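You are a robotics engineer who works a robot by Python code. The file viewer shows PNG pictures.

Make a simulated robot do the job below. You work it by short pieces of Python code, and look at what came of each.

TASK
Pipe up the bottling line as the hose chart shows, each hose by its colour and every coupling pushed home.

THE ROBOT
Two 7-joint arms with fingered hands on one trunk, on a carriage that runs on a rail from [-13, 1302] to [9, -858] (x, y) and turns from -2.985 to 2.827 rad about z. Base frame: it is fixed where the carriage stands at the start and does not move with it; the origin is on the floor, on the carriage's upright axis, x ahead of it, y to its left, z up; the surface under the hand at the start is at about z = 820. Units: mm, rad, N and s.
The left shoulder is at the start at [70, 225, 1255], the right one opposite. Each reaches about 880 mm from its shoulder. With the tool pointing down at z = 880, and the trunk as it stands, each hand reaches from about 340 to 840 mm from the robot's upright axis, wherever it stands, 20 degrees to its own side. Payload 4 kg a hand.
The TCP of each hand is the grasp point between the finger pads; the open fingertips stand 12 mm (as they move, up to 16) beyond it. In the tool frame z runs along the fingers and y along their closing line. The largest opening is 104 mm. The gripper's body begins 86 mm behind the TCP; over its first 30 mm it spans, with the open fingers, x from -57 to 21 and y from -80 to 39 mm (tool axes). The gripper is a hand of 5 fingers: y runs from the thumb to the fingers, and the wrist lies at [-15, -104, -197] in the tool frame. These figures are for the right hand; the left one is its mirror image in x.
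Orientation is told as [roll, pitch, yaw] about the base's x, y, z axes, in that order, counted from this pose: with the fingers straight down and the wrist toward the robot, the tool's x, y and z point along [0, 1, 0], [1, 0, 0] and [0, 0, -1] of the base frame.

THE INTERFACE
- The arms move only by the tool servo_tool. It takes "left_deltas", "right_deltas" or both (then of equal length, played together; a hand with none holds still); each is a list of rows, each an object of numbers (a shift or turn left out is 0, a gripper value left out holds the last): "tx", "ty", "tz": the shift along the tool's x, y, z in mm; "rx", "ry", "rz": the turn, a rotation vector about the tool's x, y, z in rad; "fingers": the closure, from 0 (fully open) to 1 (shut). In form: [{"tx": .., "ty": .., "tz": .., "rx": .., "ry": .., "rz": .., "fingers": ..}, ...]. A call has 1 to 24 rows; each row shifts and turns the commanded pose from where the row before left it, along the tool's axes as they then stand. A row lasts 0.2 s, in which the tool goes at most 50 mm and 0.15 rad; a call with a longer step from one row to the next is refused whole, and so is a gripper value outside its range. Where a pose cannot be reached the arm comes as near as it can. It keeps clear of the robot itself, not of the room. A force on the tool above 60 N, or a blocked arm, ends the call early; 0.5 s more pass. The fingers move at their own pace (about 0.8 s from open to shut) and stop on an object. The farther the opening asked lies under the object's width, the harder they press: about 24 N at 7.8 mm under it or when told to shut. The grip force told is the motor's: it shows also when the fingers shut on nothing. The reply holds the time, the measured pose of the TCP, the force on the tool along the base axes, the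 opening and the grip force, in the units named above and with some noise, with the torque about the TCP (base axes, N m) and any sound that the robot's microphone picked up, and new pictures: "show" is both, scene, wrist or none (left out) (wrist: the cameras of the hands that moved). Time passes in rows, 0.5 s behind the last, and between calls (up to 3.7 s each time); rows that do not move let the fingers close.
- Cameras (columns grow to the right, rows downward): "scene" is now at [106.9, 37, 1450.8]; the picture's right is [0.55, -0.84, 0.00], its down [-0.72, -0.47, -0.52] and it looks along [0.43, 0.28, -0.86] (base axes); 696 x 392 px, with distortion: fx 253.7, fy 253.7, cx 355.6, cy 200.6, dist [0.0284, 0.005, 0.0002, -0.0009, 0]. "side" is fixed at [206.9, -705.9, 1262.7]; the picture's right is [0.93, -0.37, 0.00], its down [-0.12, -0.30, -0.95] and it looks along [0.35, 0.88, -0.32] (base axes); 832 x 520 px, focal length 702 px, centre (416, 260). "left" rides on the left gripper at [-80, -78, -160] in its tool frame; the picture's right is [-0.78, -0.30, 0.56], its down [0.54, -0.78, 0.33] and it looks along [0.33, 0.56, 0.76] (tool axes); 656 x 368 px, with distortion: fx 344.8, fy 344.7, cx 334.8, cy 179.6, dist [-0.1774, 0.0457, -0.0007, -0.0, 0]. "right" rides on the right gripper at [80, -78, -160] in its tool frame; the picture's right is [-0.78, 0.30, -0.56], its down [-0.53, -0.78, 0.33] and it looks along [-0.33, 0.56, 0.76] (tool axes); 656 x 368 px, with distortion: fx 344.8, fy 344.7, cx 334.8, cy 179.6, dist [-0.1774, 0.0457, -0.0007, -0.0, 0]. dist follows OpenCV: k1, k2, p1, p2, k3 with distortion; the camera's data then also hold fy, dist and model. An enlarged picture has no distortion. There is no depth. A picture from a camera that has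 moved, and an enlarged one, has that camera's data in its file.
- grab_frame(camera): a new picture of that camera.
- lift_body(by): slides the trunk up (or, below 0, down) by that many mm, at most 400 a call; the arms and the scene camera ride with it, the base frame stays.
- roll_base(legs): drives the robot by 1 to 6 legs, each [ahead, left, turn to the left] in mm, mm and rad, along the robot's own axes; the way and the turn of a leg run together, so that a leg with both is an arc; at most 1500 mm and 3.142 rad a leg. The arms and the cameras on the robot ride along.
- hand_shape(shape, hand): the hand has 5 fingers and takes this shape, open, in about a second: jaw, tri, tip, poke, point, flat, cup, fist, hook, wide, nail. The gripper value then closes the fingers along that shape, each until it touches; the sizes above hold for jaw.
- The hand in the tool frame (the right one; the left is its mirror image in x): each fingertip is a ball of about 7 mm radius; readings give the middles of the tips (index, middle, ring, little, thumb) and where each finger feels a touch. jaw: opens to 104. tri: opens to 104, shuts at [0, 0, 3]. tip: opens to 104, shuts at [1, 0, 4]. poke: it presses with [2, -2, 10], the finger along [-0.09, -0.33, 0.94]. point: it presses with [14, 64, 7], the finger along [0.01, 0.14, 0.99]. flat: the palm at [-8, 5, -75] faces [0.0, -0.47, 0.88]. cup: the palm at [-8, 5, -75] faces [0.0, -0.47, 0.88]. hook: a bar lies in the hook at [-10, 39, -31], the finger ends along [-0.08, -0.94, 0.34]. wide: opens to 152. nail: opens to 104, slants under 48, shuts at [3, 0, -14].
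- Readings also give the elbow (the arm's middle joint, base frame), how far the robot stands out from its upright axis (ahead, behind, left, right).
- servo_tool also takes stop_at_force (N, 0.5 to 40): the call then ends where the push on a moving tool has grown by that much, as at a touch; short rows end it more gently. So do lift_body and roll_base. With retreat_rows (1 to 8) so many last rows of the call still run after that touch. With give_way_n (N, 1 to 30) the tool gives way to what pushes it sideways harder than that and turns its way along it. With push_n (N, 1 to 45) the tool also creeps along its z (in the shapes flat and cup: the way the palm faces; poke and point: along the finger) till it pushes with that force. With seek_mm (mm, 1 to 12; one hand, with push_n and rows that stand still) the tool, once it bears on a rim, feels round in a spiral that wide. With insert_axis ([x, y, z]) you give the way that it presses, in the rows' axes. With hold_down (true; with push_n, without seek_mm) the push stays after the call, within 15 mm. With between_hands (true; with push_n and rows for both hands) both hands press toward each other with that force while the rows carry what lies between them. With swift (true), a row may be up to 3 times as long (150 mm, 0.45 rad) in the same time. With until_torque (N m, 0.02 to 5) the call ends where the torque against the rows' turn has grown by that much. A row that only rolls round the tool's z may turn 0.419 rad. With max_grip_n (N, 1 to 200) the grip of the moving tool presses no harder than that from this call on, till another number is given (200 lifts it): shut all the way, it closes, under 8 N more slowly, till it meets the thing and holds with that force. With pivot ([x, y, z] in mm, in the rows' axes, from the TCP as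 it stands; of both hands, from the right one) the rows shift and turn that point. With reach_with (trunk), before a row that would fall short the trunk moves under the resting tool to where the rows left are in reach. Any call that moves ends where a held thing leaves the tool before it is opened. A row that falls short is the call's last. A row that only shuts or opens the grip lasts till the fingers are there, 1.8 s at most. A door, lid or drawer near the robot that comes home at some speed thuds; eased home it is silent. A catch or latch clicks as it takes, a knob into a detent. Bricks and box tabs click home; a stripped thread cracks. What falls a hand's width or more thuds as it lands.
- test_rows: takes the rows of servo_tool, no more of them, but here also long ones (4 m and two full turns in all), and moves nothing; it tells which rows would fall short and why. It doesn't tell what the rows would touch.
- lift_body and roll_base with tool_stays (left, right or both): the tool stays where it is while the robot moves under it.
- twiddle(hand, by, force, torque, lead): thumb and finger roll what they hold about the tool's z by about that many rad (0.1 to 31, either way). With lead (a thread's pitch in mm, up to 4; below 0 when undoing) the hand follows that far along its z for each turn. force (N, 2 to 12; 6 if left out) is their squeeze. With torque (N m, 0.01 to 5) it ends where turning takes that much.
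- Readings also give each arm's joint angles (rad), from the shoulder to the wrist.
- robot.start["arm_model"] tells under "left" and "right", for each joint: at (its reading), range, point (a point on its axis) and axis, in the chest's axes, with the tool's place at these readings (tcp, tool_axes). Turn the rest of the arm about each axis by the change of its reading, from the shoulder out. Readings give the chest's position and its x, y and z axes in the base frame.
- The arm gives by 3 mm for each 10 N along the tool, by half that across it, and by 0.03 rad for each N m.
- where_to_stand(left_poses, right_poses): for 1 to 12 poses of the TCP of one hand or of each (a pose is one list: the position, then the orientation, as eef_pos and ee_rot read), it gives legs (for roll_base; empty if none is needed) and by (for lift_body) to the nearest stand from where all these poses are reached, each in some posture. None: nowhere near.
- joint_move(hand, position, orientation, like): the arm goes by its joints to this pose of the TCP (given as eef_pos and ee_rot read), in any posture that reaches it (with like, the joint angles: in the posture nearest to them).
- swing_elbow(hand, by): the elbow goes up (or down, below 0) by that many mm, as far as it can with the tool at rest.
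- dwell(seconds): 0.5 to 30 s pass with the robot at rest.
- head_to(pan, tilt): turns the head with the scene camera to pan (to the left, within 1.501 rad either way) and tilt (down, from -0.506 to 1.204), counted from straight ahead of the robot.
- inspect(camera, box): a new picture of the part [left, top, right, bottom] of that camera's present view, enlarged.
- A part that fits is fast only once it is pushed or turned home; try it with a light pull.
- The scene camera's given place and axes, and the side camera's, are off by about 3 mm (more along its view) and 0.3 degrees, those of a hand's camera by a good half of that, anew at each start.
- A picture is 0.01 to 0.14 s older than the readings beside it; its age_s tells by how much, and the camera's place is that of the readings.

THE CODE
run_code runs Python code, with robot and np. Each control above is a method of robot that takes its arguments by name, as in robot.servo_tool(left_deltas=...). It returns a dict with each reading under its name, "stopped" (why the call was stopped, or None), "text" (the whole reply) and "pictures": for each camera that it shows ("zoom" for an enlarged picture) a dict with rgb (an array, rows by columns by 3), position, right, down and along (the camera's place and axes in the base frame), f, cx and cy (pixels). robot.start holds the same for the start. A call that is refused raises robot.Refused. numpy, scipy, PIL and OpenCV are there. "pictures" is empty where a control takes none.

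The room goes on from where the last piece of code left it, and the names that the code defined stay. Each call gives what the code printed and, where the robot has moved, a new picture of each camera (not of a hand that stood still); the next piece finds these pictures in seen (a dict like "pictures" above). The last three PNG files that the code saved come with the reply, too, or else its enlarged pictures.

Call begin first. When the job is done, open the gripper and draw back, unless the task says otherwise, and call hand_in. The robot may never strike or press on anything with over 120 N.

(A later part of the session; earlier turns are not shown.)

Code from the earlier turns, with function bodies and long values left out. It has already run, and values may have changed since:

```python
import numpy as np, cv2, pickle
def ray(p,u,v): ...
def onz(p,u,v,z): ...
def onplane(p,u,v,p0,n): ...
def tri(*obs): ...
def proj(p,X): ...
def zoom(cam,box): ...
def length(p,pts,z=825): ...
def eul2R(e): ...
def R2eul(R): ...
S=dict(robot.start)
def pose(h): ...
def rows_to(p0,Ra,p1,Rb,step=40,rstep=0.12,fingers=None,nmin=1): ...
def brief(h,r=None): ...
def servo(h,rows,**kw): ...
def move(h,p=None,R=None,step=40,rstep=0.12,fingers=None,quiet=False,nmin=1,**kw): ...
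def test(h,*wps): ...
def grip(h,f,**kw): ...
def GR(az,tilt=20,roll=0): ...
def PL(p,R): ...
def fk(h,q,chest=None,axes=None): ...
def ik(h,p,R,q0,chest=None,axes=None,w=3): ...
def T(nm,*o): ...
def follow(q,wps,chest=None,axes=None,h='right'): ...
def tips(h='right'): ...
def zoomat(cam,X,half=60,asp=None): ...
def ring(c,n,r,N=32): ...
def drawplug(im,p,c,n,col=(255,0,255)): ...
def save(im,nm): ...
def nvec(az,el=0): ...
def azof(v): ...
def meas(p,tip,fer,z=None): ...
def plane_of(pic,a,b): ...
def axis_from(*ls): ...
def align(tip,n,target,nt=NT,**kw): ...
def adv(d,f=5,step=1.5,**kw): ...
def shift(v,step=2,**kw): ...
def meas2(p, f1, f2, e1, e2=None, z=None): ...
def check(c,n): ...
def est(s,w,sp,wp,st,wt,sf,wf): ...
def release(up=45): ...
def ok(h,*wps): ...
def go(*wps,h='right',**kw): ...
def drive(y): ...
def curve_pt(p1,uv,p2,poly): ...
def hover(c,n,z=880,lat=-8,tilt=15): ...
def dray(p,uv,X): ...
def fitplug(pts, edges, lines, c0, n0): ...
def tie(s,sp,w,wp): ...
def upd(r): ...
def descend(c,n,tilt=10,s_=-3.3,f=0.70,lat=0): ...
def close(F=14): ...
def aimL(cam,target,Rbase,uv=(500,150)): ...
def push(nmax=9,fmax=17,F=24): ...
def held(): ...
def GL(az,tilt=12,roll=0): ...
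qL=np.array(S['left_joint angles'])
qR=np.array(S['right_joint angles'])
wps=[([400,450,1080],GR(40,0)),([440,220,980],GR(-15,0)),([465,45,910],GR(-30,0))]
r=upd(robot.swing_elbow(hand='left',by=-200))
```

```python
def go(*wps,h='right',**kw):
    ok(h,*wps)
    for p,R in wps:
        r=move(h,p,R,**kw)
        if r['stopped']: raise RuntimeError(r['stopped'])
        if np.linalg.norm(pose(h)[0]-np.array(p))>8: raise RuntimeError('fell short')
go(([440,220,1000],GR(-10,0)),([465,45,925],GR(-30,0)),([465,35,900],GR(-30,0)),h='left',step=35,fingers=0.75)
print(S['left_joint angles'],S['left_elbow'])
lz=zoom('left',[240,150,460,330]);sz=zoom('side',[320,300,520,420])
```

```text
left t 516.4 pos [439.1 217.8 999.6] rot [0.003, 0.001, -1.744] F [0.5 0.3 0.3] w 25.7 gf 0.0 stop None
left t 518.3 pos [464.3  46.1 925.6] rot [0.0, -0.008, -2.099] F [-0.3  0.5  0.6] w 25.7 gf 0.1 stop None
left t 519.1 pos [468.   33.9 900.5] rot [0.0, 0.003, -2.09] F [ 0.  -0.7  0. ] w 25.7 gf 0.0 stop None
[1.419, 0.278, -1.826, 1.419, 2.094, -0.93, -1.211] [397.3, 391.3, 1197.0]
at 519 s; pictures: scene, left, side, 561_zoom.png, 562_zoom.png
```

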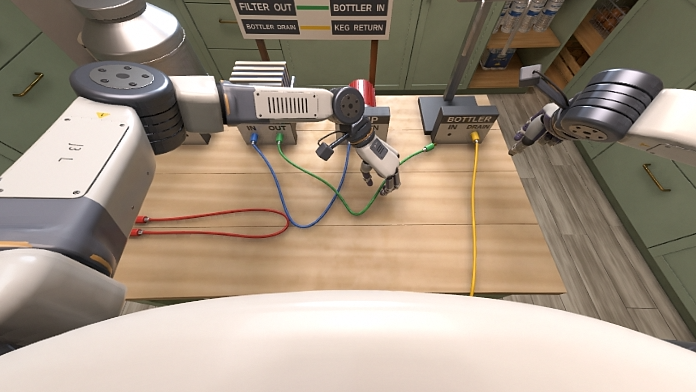

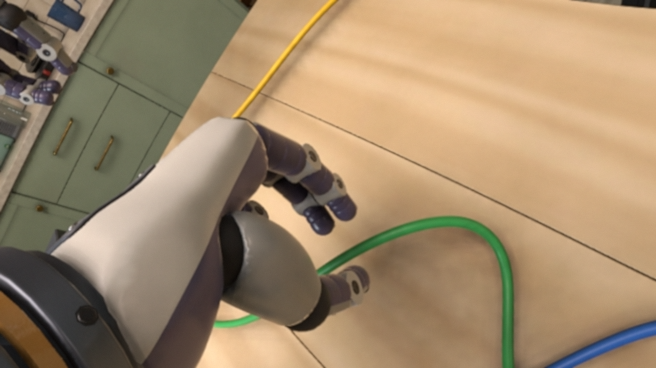

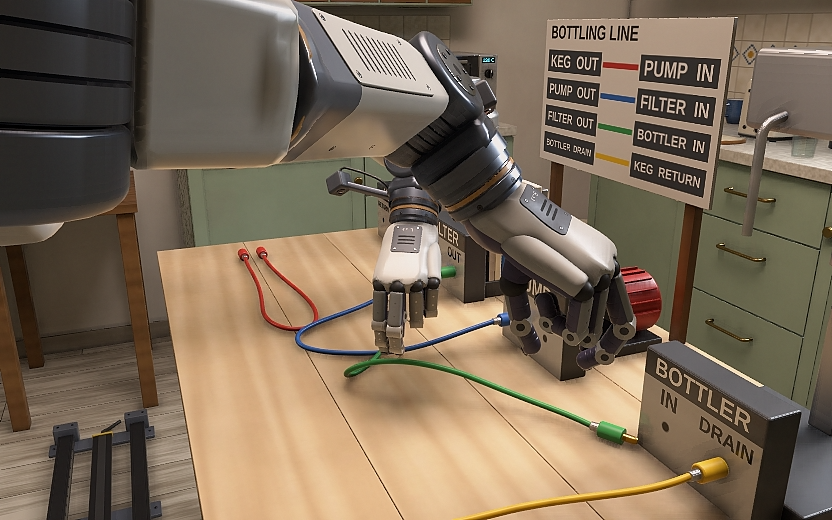

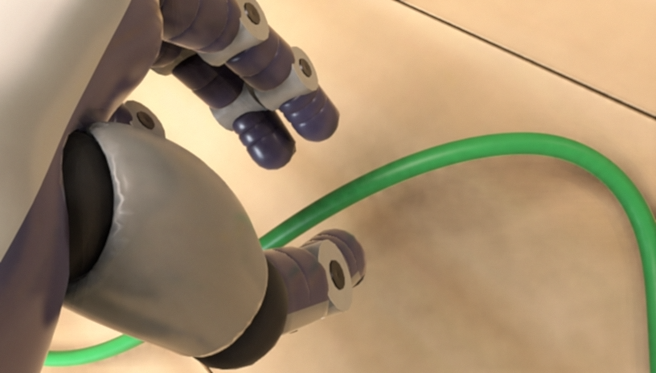

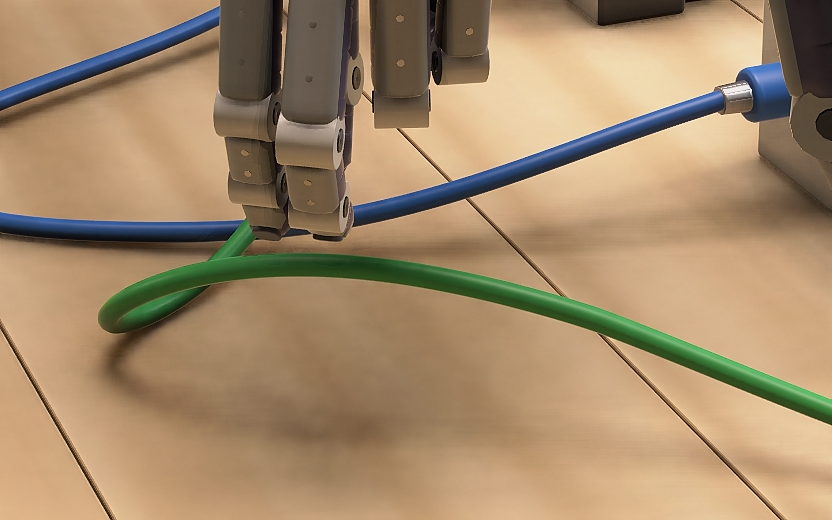

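```python
gp=[(130,295),(180,277),(240,267),(310,264),(380,270),(460,284),(560,307)]
Q=[curve_pt(lz,uv,sz,gp) for uv in [(270,241),(310,216),(350,194),(400,169),(450,153)]];print(Q)
Q=np.array([q[0] for q in Q]);p,R=pose('left')
i=np.argmin(np.abs((Q-p)@R[:,0]));G=Q[i];print(G)
go(([G[0],G[1],G[2]+1.0],GR(-30,0)),h='left',step=8)
grip('left',1.0,max_grip_n=8);brief('left');print(S.get('left_touch'))
go(([G[0]-35,G[1]-5,862],GR(-30,0)),([395,5,845],GR(-28,0)),h='left',step=8)
hz=zoom('scene',[330,110,510,240])
```

```text
[(array([497.33,  11.72, 868.76]), np.float64(0.15596599164697572)), (array([481.5 ,  20.95, 870.25]), np.float64(0.11657164693227795)), (array([467.33,  29.53, 870.33]), np.float64(0.24901951674844425)), (array([451.79,  38.7 , 868.02]), np.float64(0.013325087732473208)), (array([439.1 ,  48.05, 863.52]), np.float64(0.13824710156353387))]
[467.33  29.53 870.33]
left t 520.2 pos [466.   30.8 870.9] rot [0.003, 0.003, -2.098] F [-0.1 -0.2  0.2] w 25.7 gf 0.0 stop None
left t 521.7 pos [465.8  30.7 871.3] rot [0.003, 0.003, -2.096] F [-0.1 -0.2  0.1] w 0.0 gf 8.0 stop None
None
left t 523.4 pos [432.1  24.4 862.3] rot [-0.004, 0.0, -2.098] F [ 0.5  0.  -0.2] w 0.0 gf 7.7 stop None
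left t 525.2 pos [395.    4.7 844. ] rot [0.005, -0.001, -2.058] F [0.9 1.5 0.5] w 0.0 gf 8.0 stop None
at 525 s; pictures: scene, left, side, 570_zoom.png
```

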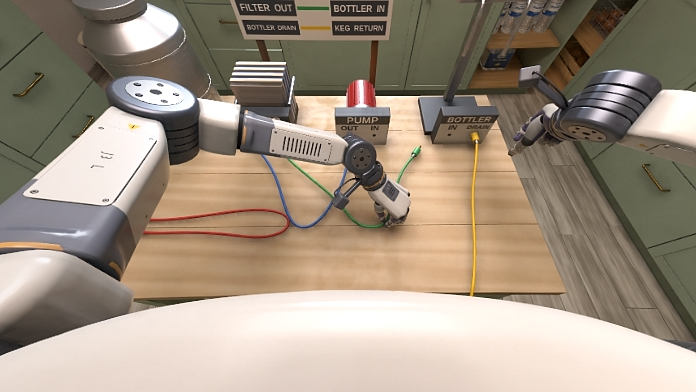

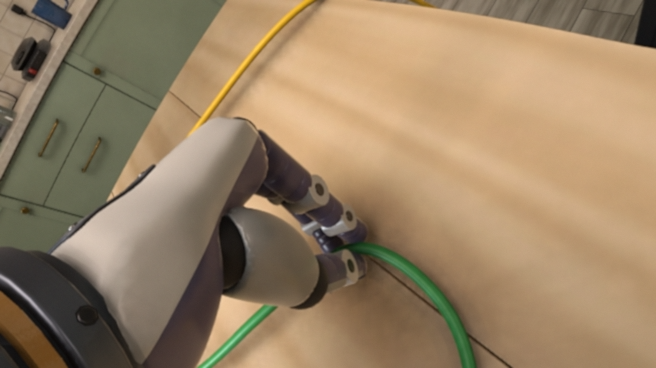

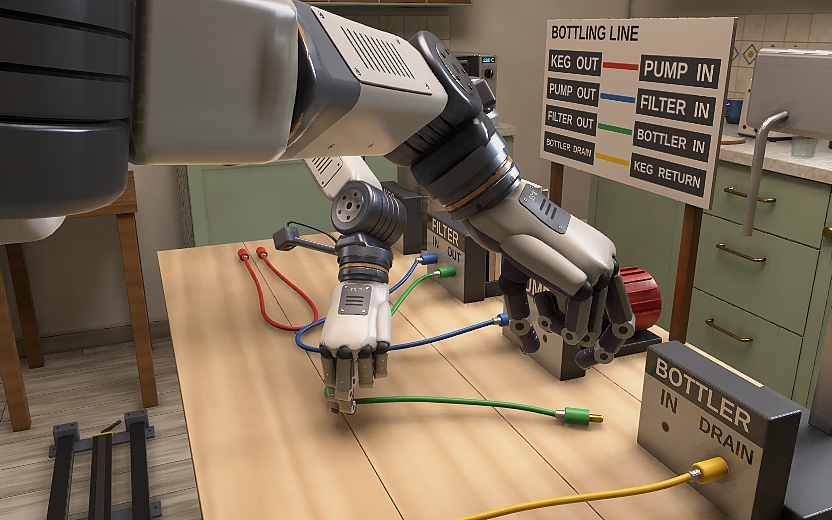

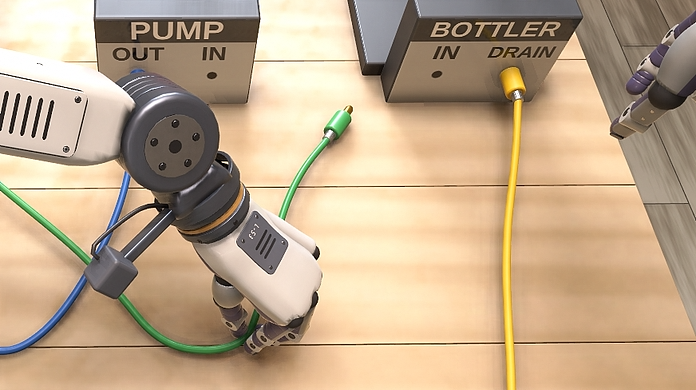

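```python
go(([372,6,843],GR(-29,0)),h='left',step=6)
hz=zoom('scene',[330,110,510,240])
m=(hz['rgb'][...,1].astype(int)-hz['rgb'][...,0]>25)
go(([540,-220,960],GR(0,14)),step=30)
print(S['right_joint angles'])
```

```text
left t 526.6 pos [373.    7.6 843.5] rot [-0.002, -0.002, -2.072] F [ 1.6  1.6 -0.9] w 0.0 gf 7.5 stop None
right t 528.9 pos [ 540.5 -219.7  959.3] rot [0.241, -0.002, -1.573] F [ 0.2 -0.1  0.6] w 29.1 gf 0.0 stop None
[1.457, 0.84, -1.754, 1.869, -2.225, 1.813, -0.44]
at 529 s; pictures: scene, right, left, side, 574_zoom.png
```

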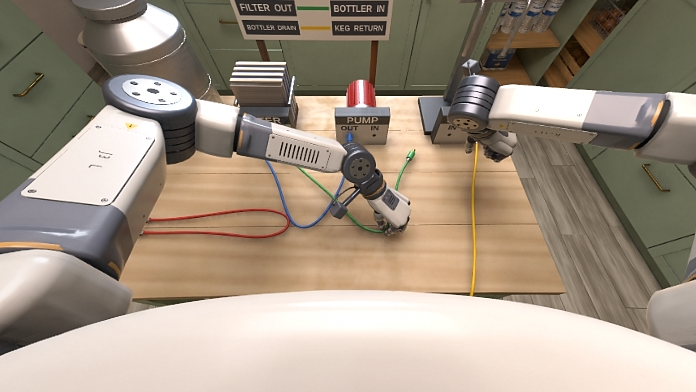

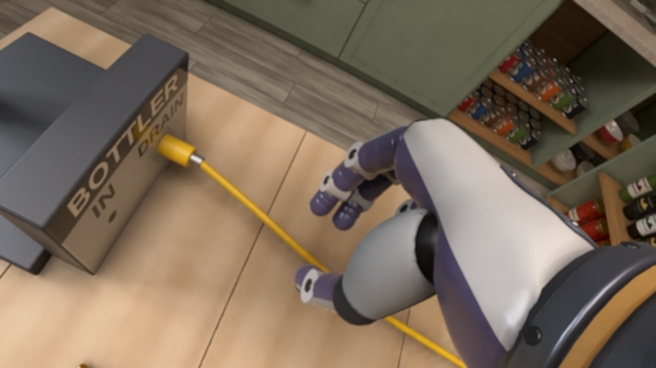

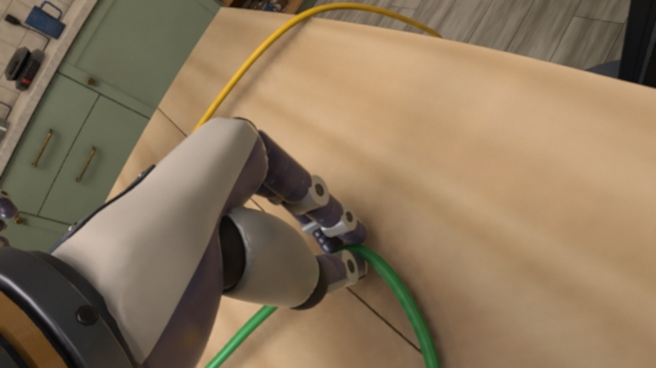

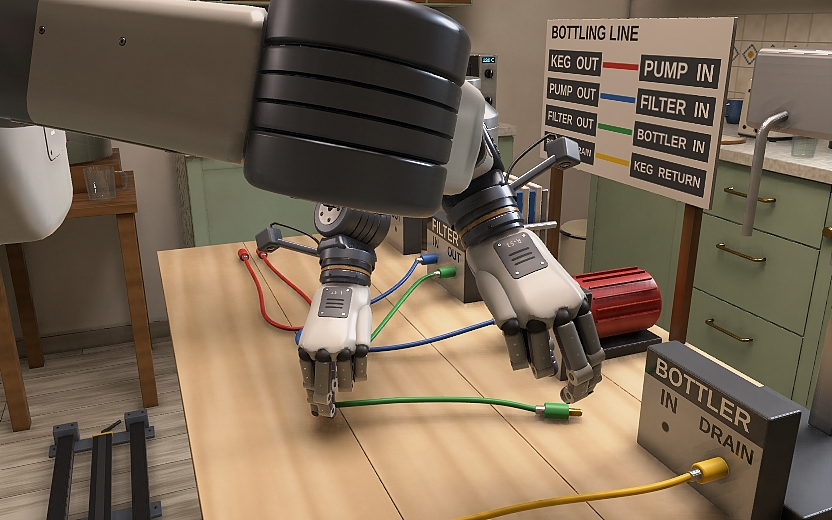

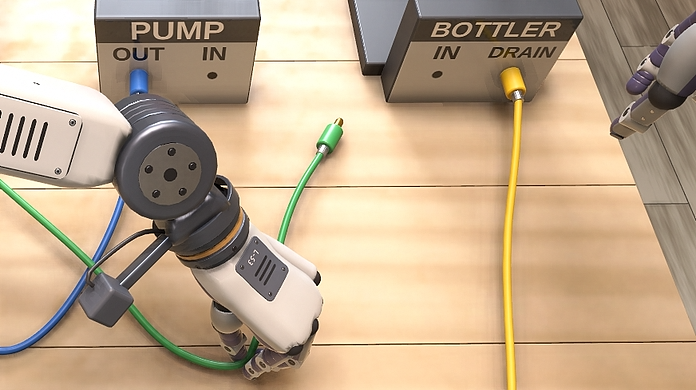

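```python
go(([380,14,843],GR(-29,0)),h='left',step=6)
r=upd(robot.dwell(seconds=0.6));print(r.get('left_mean force'))
c,n=meas(hz,(341,118),(323,153))
c=c+[7,4,0]
R=GR(azof(n),13)
test('right',([c[0]-10,c[1]-10,890],R),([c[0],c[1],833],R),([612,-205,871],GR(0.6,14)),([668,-205,871],GR(0.6,14)))
wz=hover(c,n,tilt=13,lat=-8)
print(S['right_joint angles'])
```

```text
left t 529.8 pos [379.1  13.3 843.4] rot [-0.002, -0.004, -2.075] F [ 0.5  0.1 -0.1] w 0.0 gf 7.7 stop None
[0.91, 1.1, 0.19]
len 52.7 az -27.4 c [631.25 -91.82 829.  ]
6 every row is in reach
right fingertips at the last pose, as now bent (base frame): [[677.0, -227.0, 869.0], [660.0, -227.0, 865.0], [629.0, -199.0, 919.0], [617.0, -198.0, 922.0], [668.0, -183.0, 868.0]]
right t 532.6 pos [634.1 -76.4 879.9] rot [0.228, 0.003, -2.045] F [ 0.6  0.  -0.3] w 29.1 gf 0.1 stop None
[1.349, 0.112, -1.796, 0.862, -1.962, 1.801, -0.227]
at 533 s; pictures: scene, right, left, side, 585_zoom.png
```

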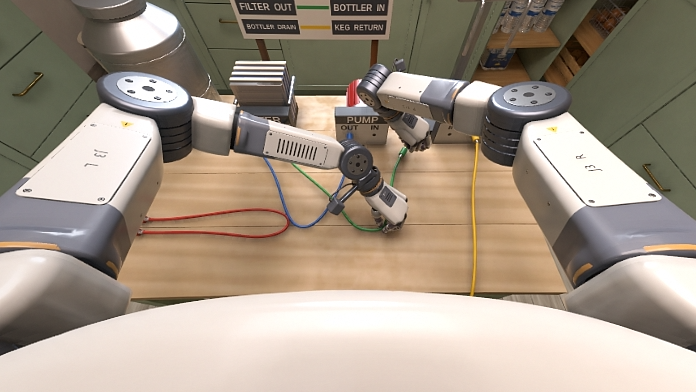

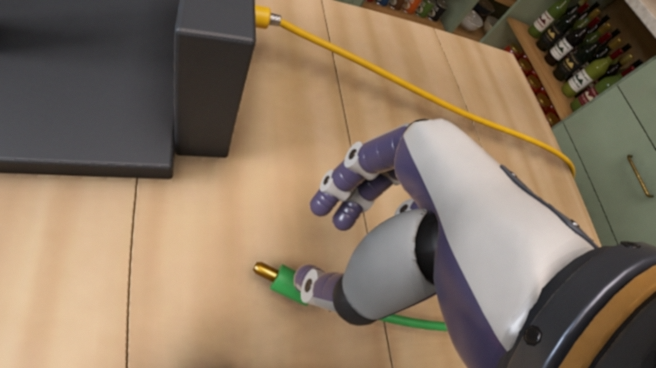

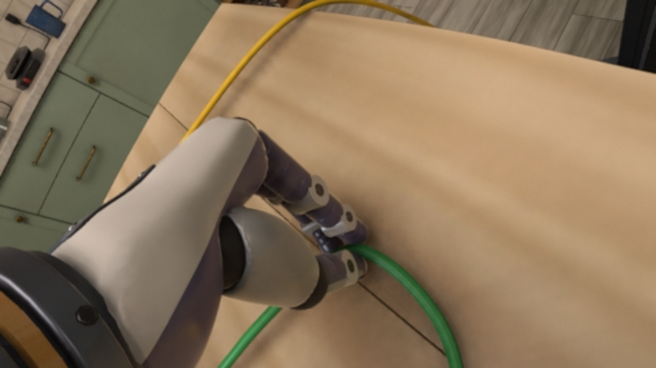

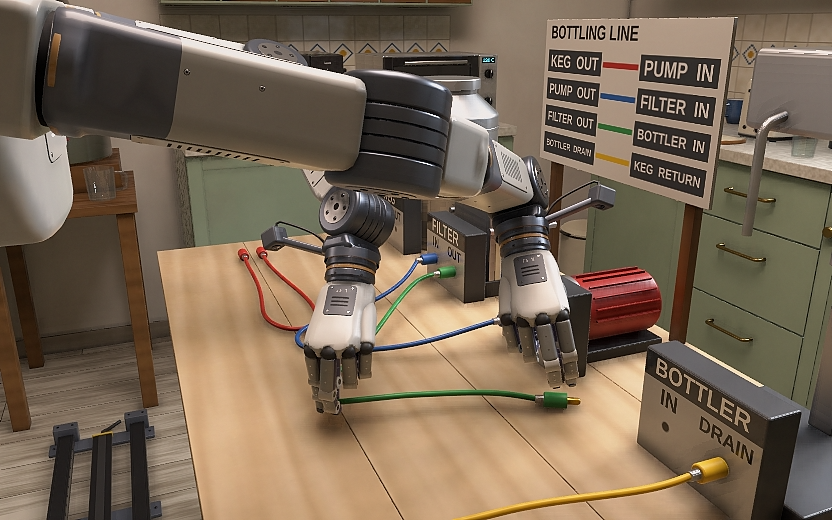

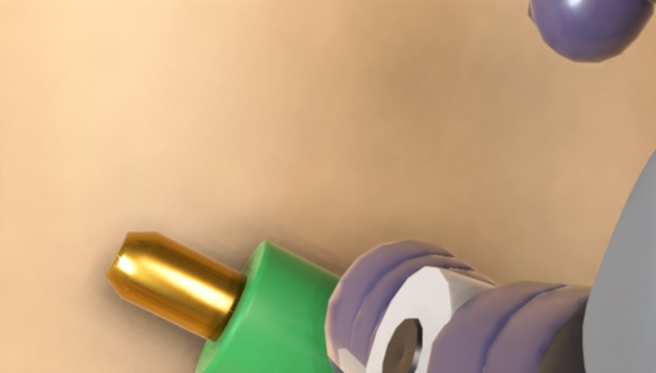

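```python
go(([610,-150,900],GR(-25,13)))
go(([380,14,841],GR(-48,0)),h='left',rstep=0.05)
r=upd(robot.dwell(seconds=2));print(r.get('left_mean force'))
hz=zoom('scene',[330,110,510,240])
```

```text
right t 534.0 pos [ 609.9 -150.3  900.5] rot [0.228, 0.001, -2.008] F [-0.4  0.3 -0.9] w 29.1 gf 0.1 stop None
left t 535.8 pos [380.3  12.  841.9] rot [-0.002, 0.0, -2.407] F [-0.5 -0.3  1. ] w 0.0 gf 8.0 stop None
[0.23, 0.08, 0.22]
at 538 s; pictures: scene, right, left, side, 592_zoom.png
```

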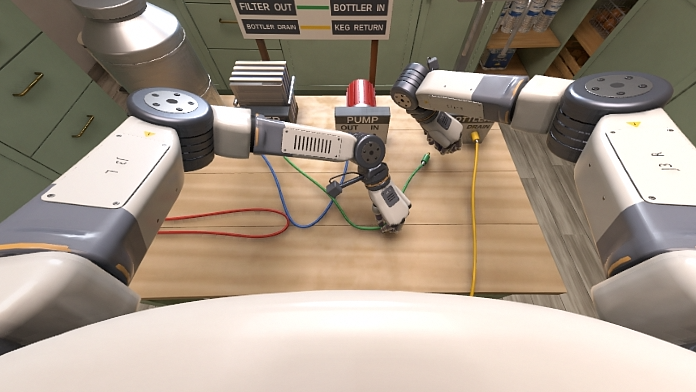

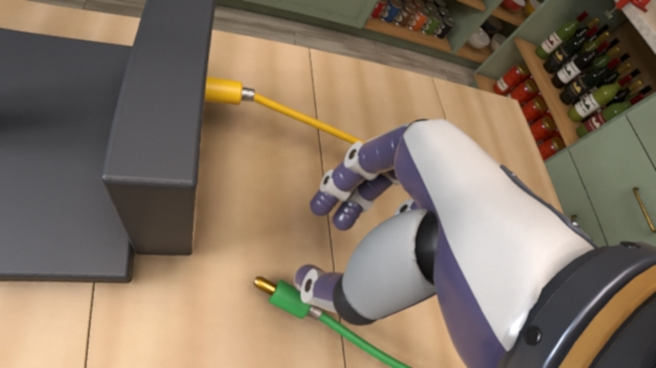

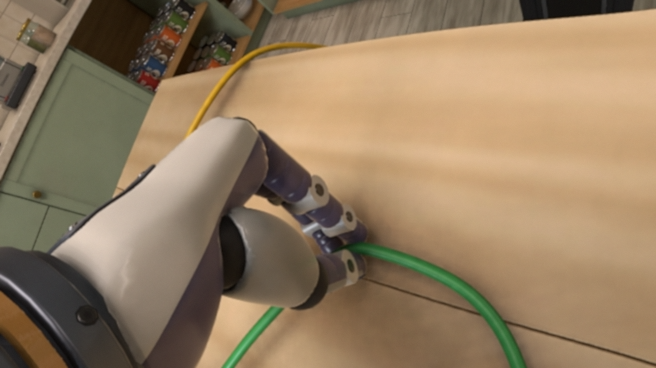

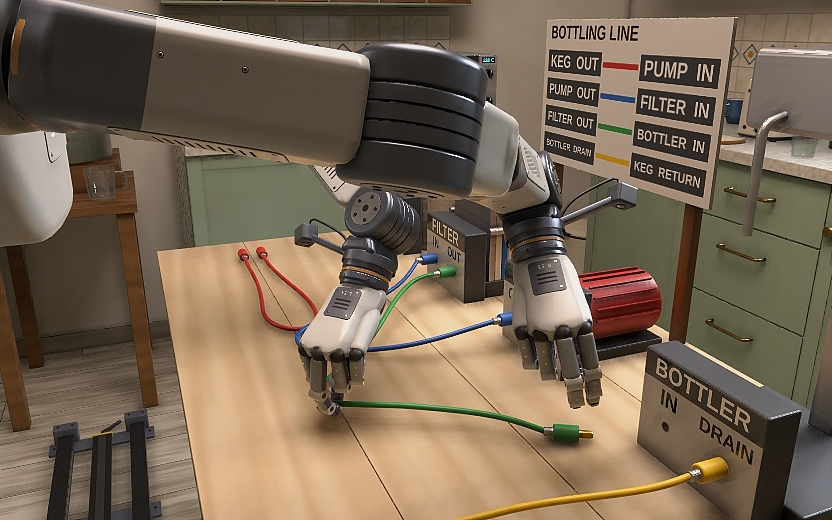

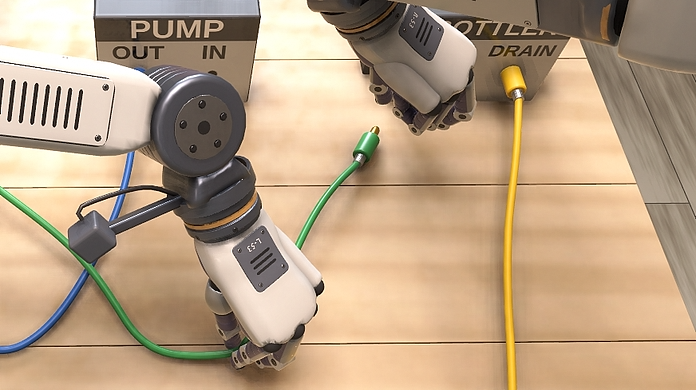

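```python
w=seen['right'];c,n=meas(w,(255,280),(321,315))
wz=hover(c,n,tilt=13,lat=-12)
print(S['right_joint angles'])
```

```text
len 53.8 az -29.7 c [ 614.07 -130.45  829.  ]
right t 538.7 pos [ 613.2 -117.6  881.6] rot [0.225, 0.001, -2.092] F [-0.2 -0.1  0. ] w 29.1 gf 0.1 stop None
[1.36, 0.257, -1.794, 1.045, -1.944, 1.826, -0.145]
at 539 s; pictures: scene, right, side, 597_zoom.png
```

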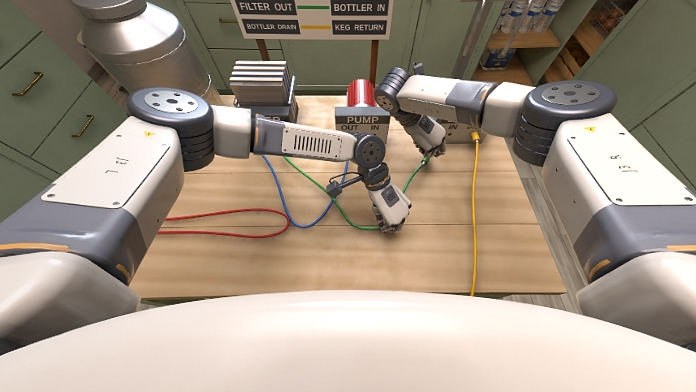

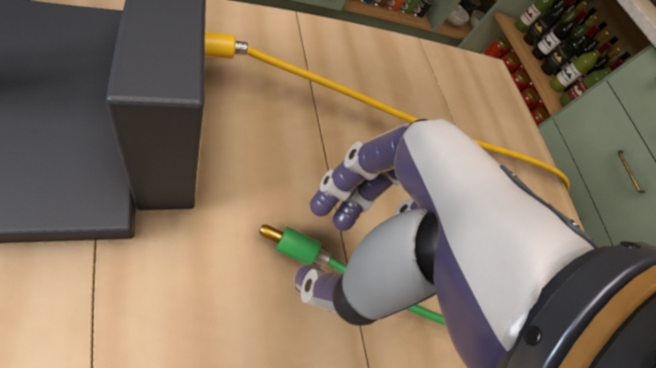

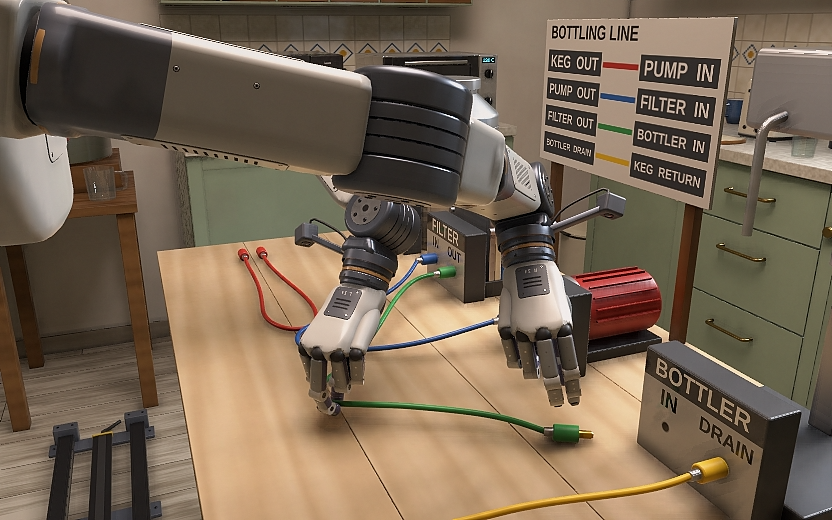

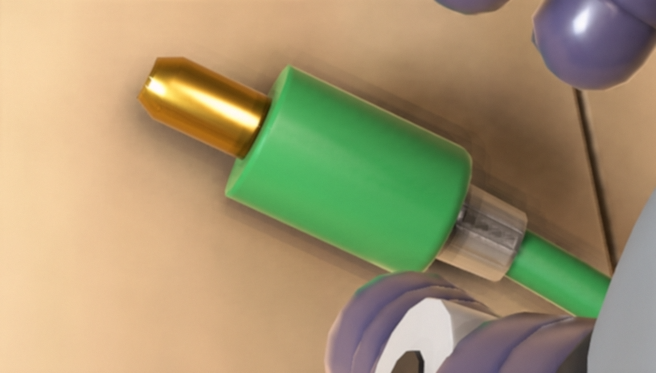

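```python
c,n=meas2(wz,(290,66),(225,195),(463,148),(385,268))
def descend(c,n,tilt=13,s_=-3.3,f=0.70,lat=0,z0=827.6):
    R=GR(azof(n),tilt);zt=z0+8.5*np.sin(np.radians(tilt))+4*np.cos(np.radians(tilt))
    p=c+n*s_+lat*R[:,1]
    ok('right',([p[0],p[1],zt+28],R),([p[0],p[1],zt],R))
    move('right',[p[0],p[1],zt+28],R,fingers=f,step=25,quiet=True)
    r=move('right',[p[0],p[1],zt+12],R,step=8,quiet=True,stop_at_force=4)
    if r['stopped']: raise RuntimeError('touched early')
    r=move('right',[p[0],p[1],zt],R,step=3,stop_at_force=5)
    print('target',p[:2],zt,S.get('right_touch'));return r
descend(c,n,tilt=13,f=0.70)
wz=check(c,n)
```

```text
az [np.float64(-30.0), np.float64(-29.9)] c [ 611.37 -130.9   829.  ]
right t 541.7 pos [ 609.1 -127.7  834.9] rot [0.233, 0.004, -2.091] F [-0.1 -0.6  1.7] w 31.1 gf 0.0 stop None
target [ 608.51 -129.25] 833.4095642210638 [None, [-12.6, 20.8, 11.6], None, None, None]
tips along [  5.72 -10.87  -3.3 ] z [832.78 830.38 832.3 ]
at 542 s; pictures: scene, right, side, a.png
```

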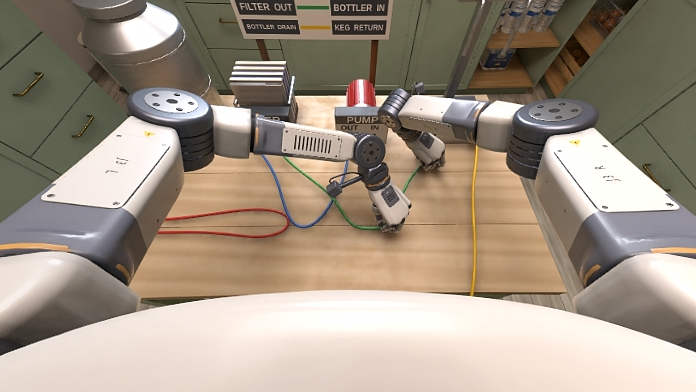

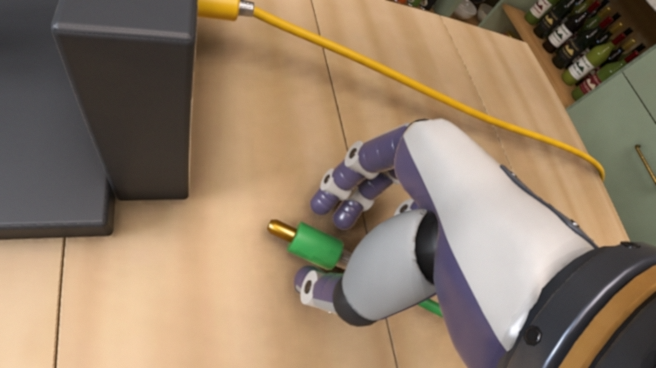

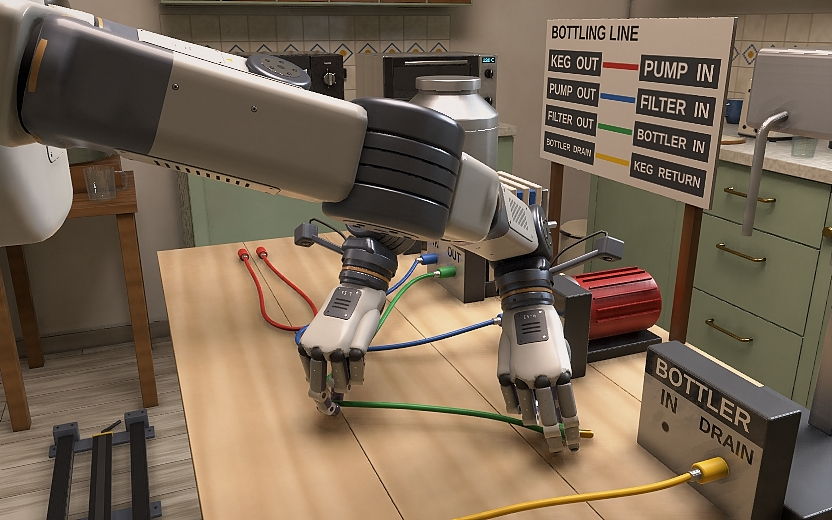

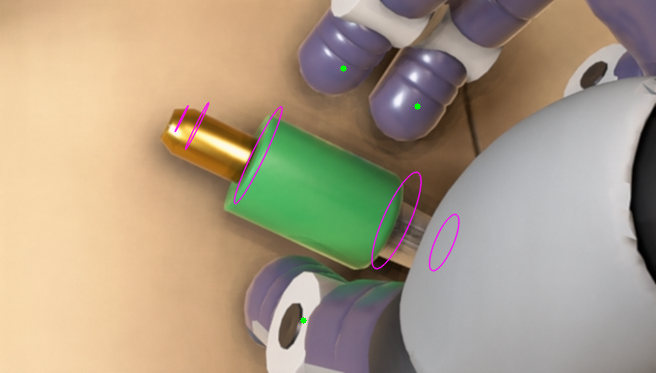

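```python
wps=[([600,-150,858],GR(-20,13)),([610,-205,870],GR(0.6,14))]
ok('right',*wps)
shift(0.7*n+[0,0,-0.3])
close(22)
servo('left',[{'fingers':0.65},{'fingers':0.65}]+[{'tz':-25}]*3)
for p,R in wps:
    move('right',p,R,step=22,rstep=0.12);held()
print(S.get('right_touch'),S['right_fingertips'])
s1=zoom('side',[570,370,730,470])
w1=zoom('right',[160,150,360,280])
```

```text
right t 542.4 pos [ 607.5 -129.2  834.1] rot [0.231, 0.004, -2.091] F [ 0.2 -0.3  2.7] w 30.5 gf 0.0 stop None
right t 544.7 pos [ 609.5 -127.8  832.9] rot [0.233, 0.004, -2.091] F [ 1.4 -0.6  3. ] w 12.4 gf 22.3 stop None
[[7.4, 8.7, 5.5], [-8.2, 8.5, 4.3], None, None, [-0.2, -10.0, 2.7]] [[8.3, 12.9, 4.7], [-7.8, 13.7, 3.5], [-24.3, -5.7, -63.6], [-35.2, -6.9, -68.7], [0.3, -14.4, 2.7]]
right t 547.9 pos [ 599.8 -149.1  856.4] rot [0.222, 0.002, -1.921] F [-3.1  2.8  0.2] w 11.3 gf 22.4 stop None
STOPPED stopped in row 4 (right hand): the held thing left the tool; the commanded pose is now the measured one
right t 549.8 pos [ 611.2 -208.3  871. ] rot [0.245, -0.003, -1.566] F [ 0.4 -0.2  0.2] w 0.0 gf 10.6 stop stopped in row 4 (right hand): the held thing left the tool; the commanded pose is now the measured one
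Traceback (most recent call last):
  File "code106", line 8, in <module>
    move('right',p,R,step=22,rstep=0.12);held()
                                         ~~~~^^
  File "code80", line 4, in held
    if S['right_gripper_width']<3 or t is None or t[4] is None or (S.get('stopped') and 'right hand): the held thing left' in S['stopped']): raise RuntimeError('plug lost')
                                                                                                                                             ^^^^^^^^^^^^^^^^^^^^^^^^^^^^^^^
RuntimeError: plug lost
at 550 s; pictures: scene, right, left, side
```

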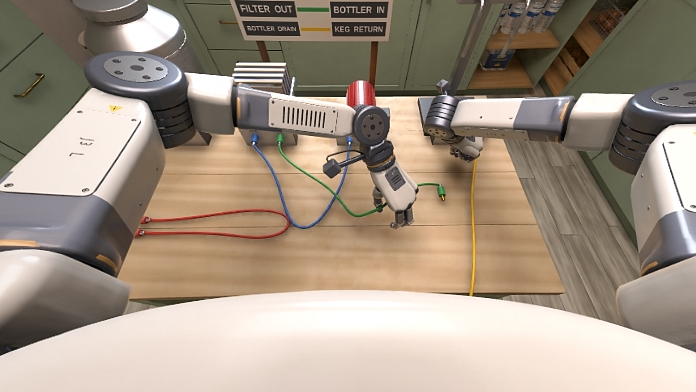

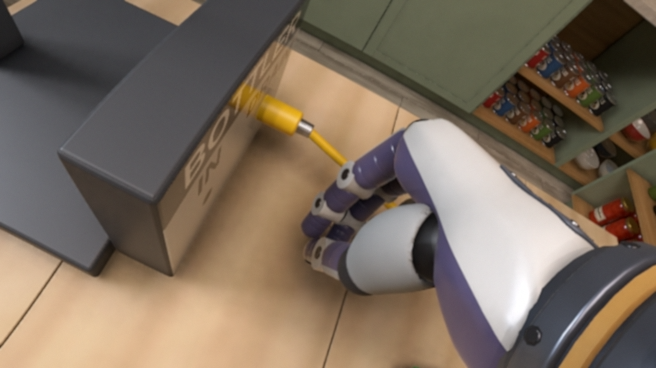

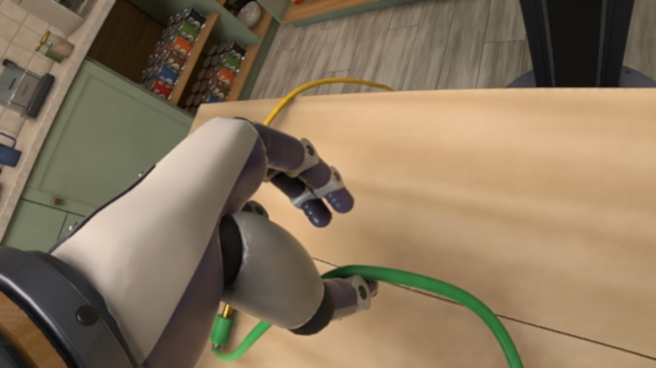

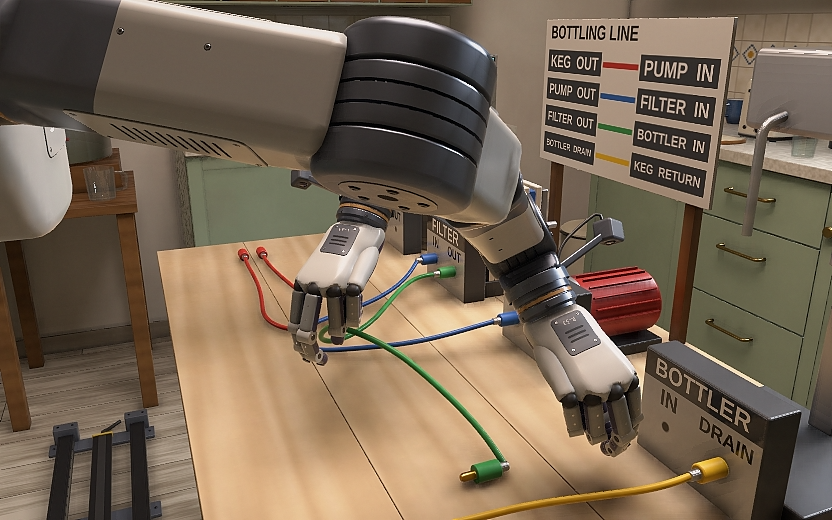

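```python
grip('right',0.3)
go(([570,-230,960],GR(0,14)),step=25,fingers=0.7)
sz=zoom('side',[385,225,505,300]);lz=zoom('left',[200,200,420,368]);hz=zoom('scene',[330,110,510,240])
print(S['left_contact_force'],S.get('left_touch'),pose('left')[0])
```

```text
right t 552.9 pos [ 569.5 -228.4  959.8] rot [0.247, -0.003, -1.566] F [-0.5  0.   0.2] w 30.3 gf 0.0 stop None
[0.3, 1.4, -0.7] None [379.5  12.1 916.1]
at 553 s; pictures: scene, right, side, 616_zoom.png, 617_zoom.png, 618_zoom.png
```

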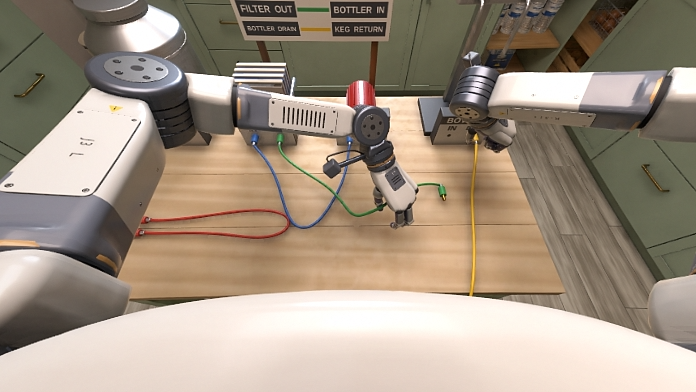

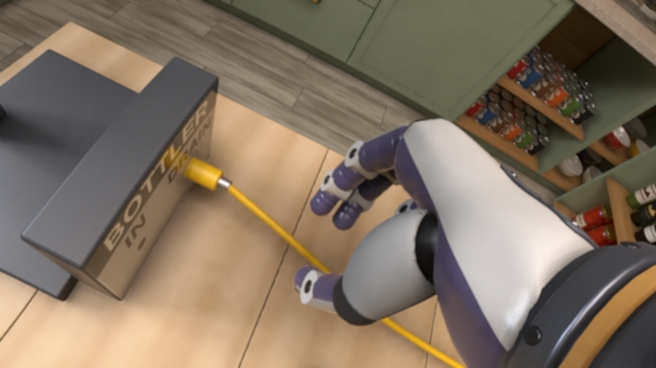

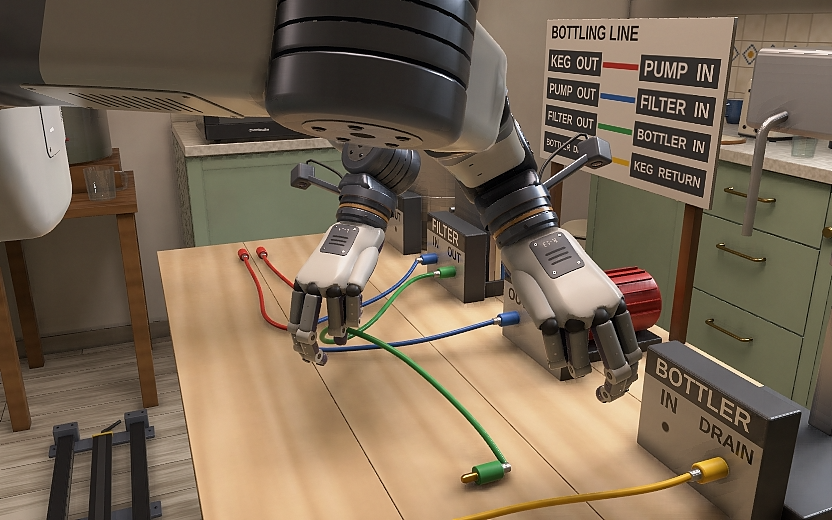

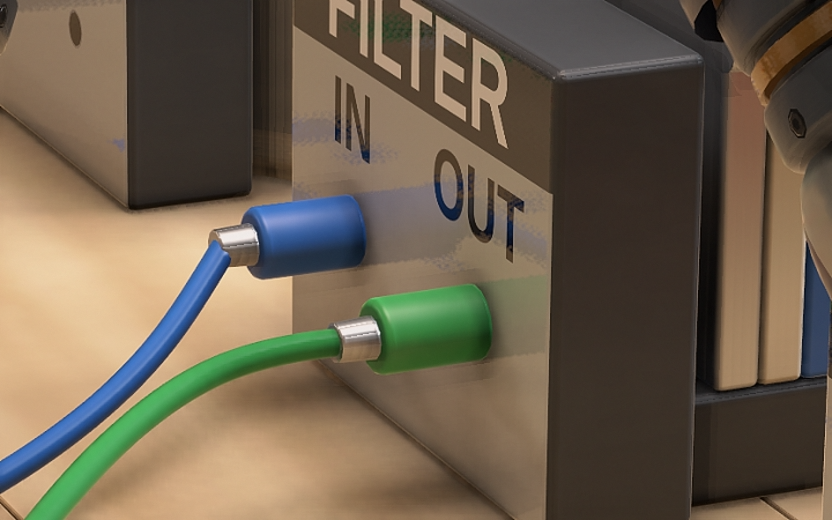

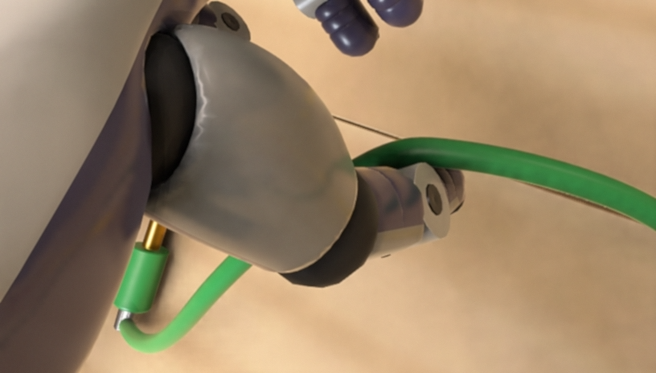

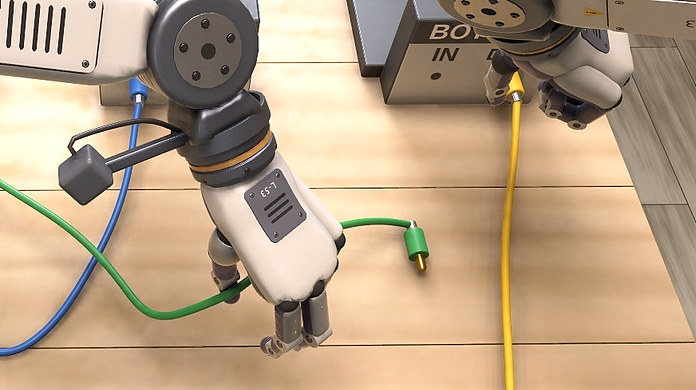

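```python
grip('left',0.97,max_grip_n=8)
go(([378,22,858],GR(-40,0)),h='left',step=8)
r=upd(robot.dwell(seconds=1.0));print(r.get('left_mean force'))
hz=zoom('scene',[330,110,510,240]);sz=zoom('side',[320,350,620,520])
```

```text
left t 557.0 pos [378.   23.3 857.5] rot [-0.001, -0.001, -2.266] F [0.3 0.1 1. ] w 4.3 gf 0.1 stop None
[0.22, 0.56, -0.28]
at 558 s; pictures: scene, left, side, 624_zoom.png, 625_zoom.png
```

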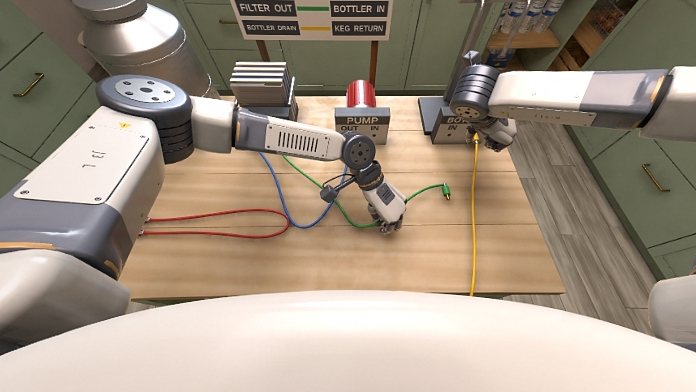

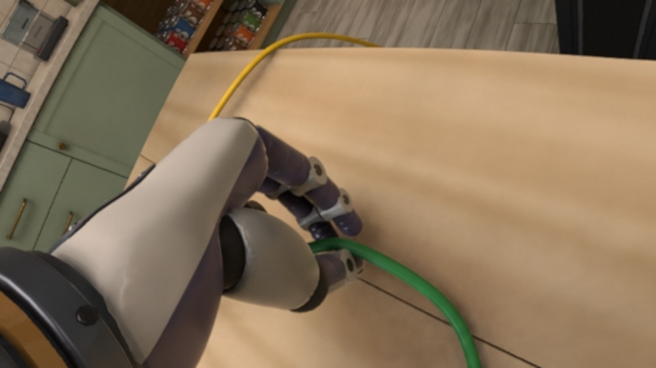

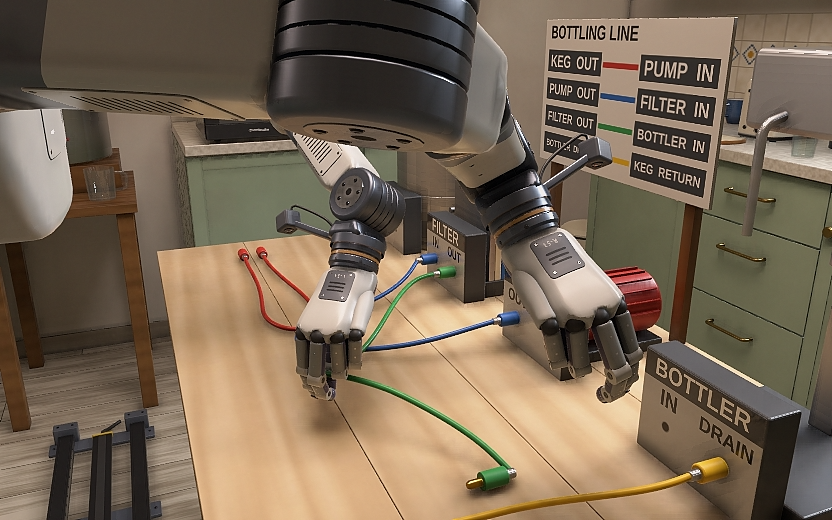

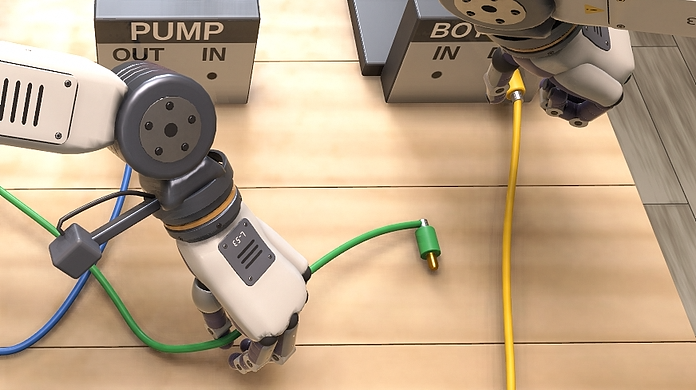

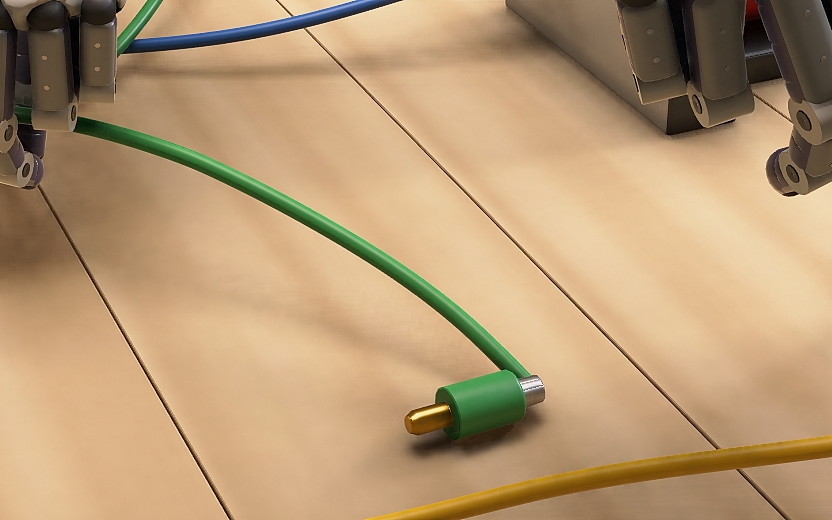

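```python
c,n=meas(hz,(434,270),(423,219))
azr=azof(-n);print(azr)
go(([c[0]+8,c[1]+5,885],GR(azr,0)),step=25,fingers=0.70)
wz=zoomat('right',c,60)
print(S['right_joint angles'])
for azt in (140,150,160):
    test('right',([c[0],c[1],840],GR(azr,0)),([540,-180,842],GR(75,0)),([585,-160,838],GR(azt,0)))
```

```text
len 57.4 az -179.8 c [ 502.88 -169.99  829.  ]
0.19026856915174026
right t 559.6 pos [ 510.8 -165.1  886.1] rot [-0.005, 0.004, -1.571] F [ 0.7 -0.7 -0.8] w 31.1 gf 0.1 stop None
[1.445, 0.616, -1.922, 1.689, -1.998, 1.754, -0.419]
8 right hand would fall short: row 8 (row 8: joint 3 at its end (1 is at the shoulder); short by 10.0 mm and 0.209 rad; another posture of the arm reaches the last pose; with reach_with the robot looks for a place from which the rows are in reach)
right fingertips at the last pose, as now bent (base frame): [[593.0, -137.0, 834.0], [606.0, -149.0, 834.0], [600.0, -182.0, 893.0], [607.0, -189.0, 900.0], [570.0, -179.0, 835.0]]
9 right hand would fall short: row 9 (row 9: joint 7 at its end (1 is at the shoulder); short by 14.0 mm and 0.367 rad; another posture of the arm reaches the last pose; with reach_with the robot looks for a place from which the rows are in reach)
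right fingertips at the last pose, as now bent (base frame): [[589.0, -136.0, 834.0], [604.0, -146.0, 834.0], [603.0, -179.0, 893.0], [612.0, -185.0, 900.0], [573.0, -181.0, 835.0]]
9 right hand would fall short: row 8, 9 (row 8: joint 3, 7 at its end (1 is at the shoulder); short by 6.0 mm and 0.175 rad; another posture of the arm reaches the last pose; with reach_with the robot looks for a place from which the rows are in reach)
right fingertips at the last pose, as now bent (base frame): [[585.0, -136.0, 834.0], [601.0, -143.0, 834.0], [606.0, -175.0, 893.0], [616.0, -180.0, 900.0], [577.0, -183.0, 835.0]]
at 560 s; pictures: scene, right, side, 630_zoom.png
```

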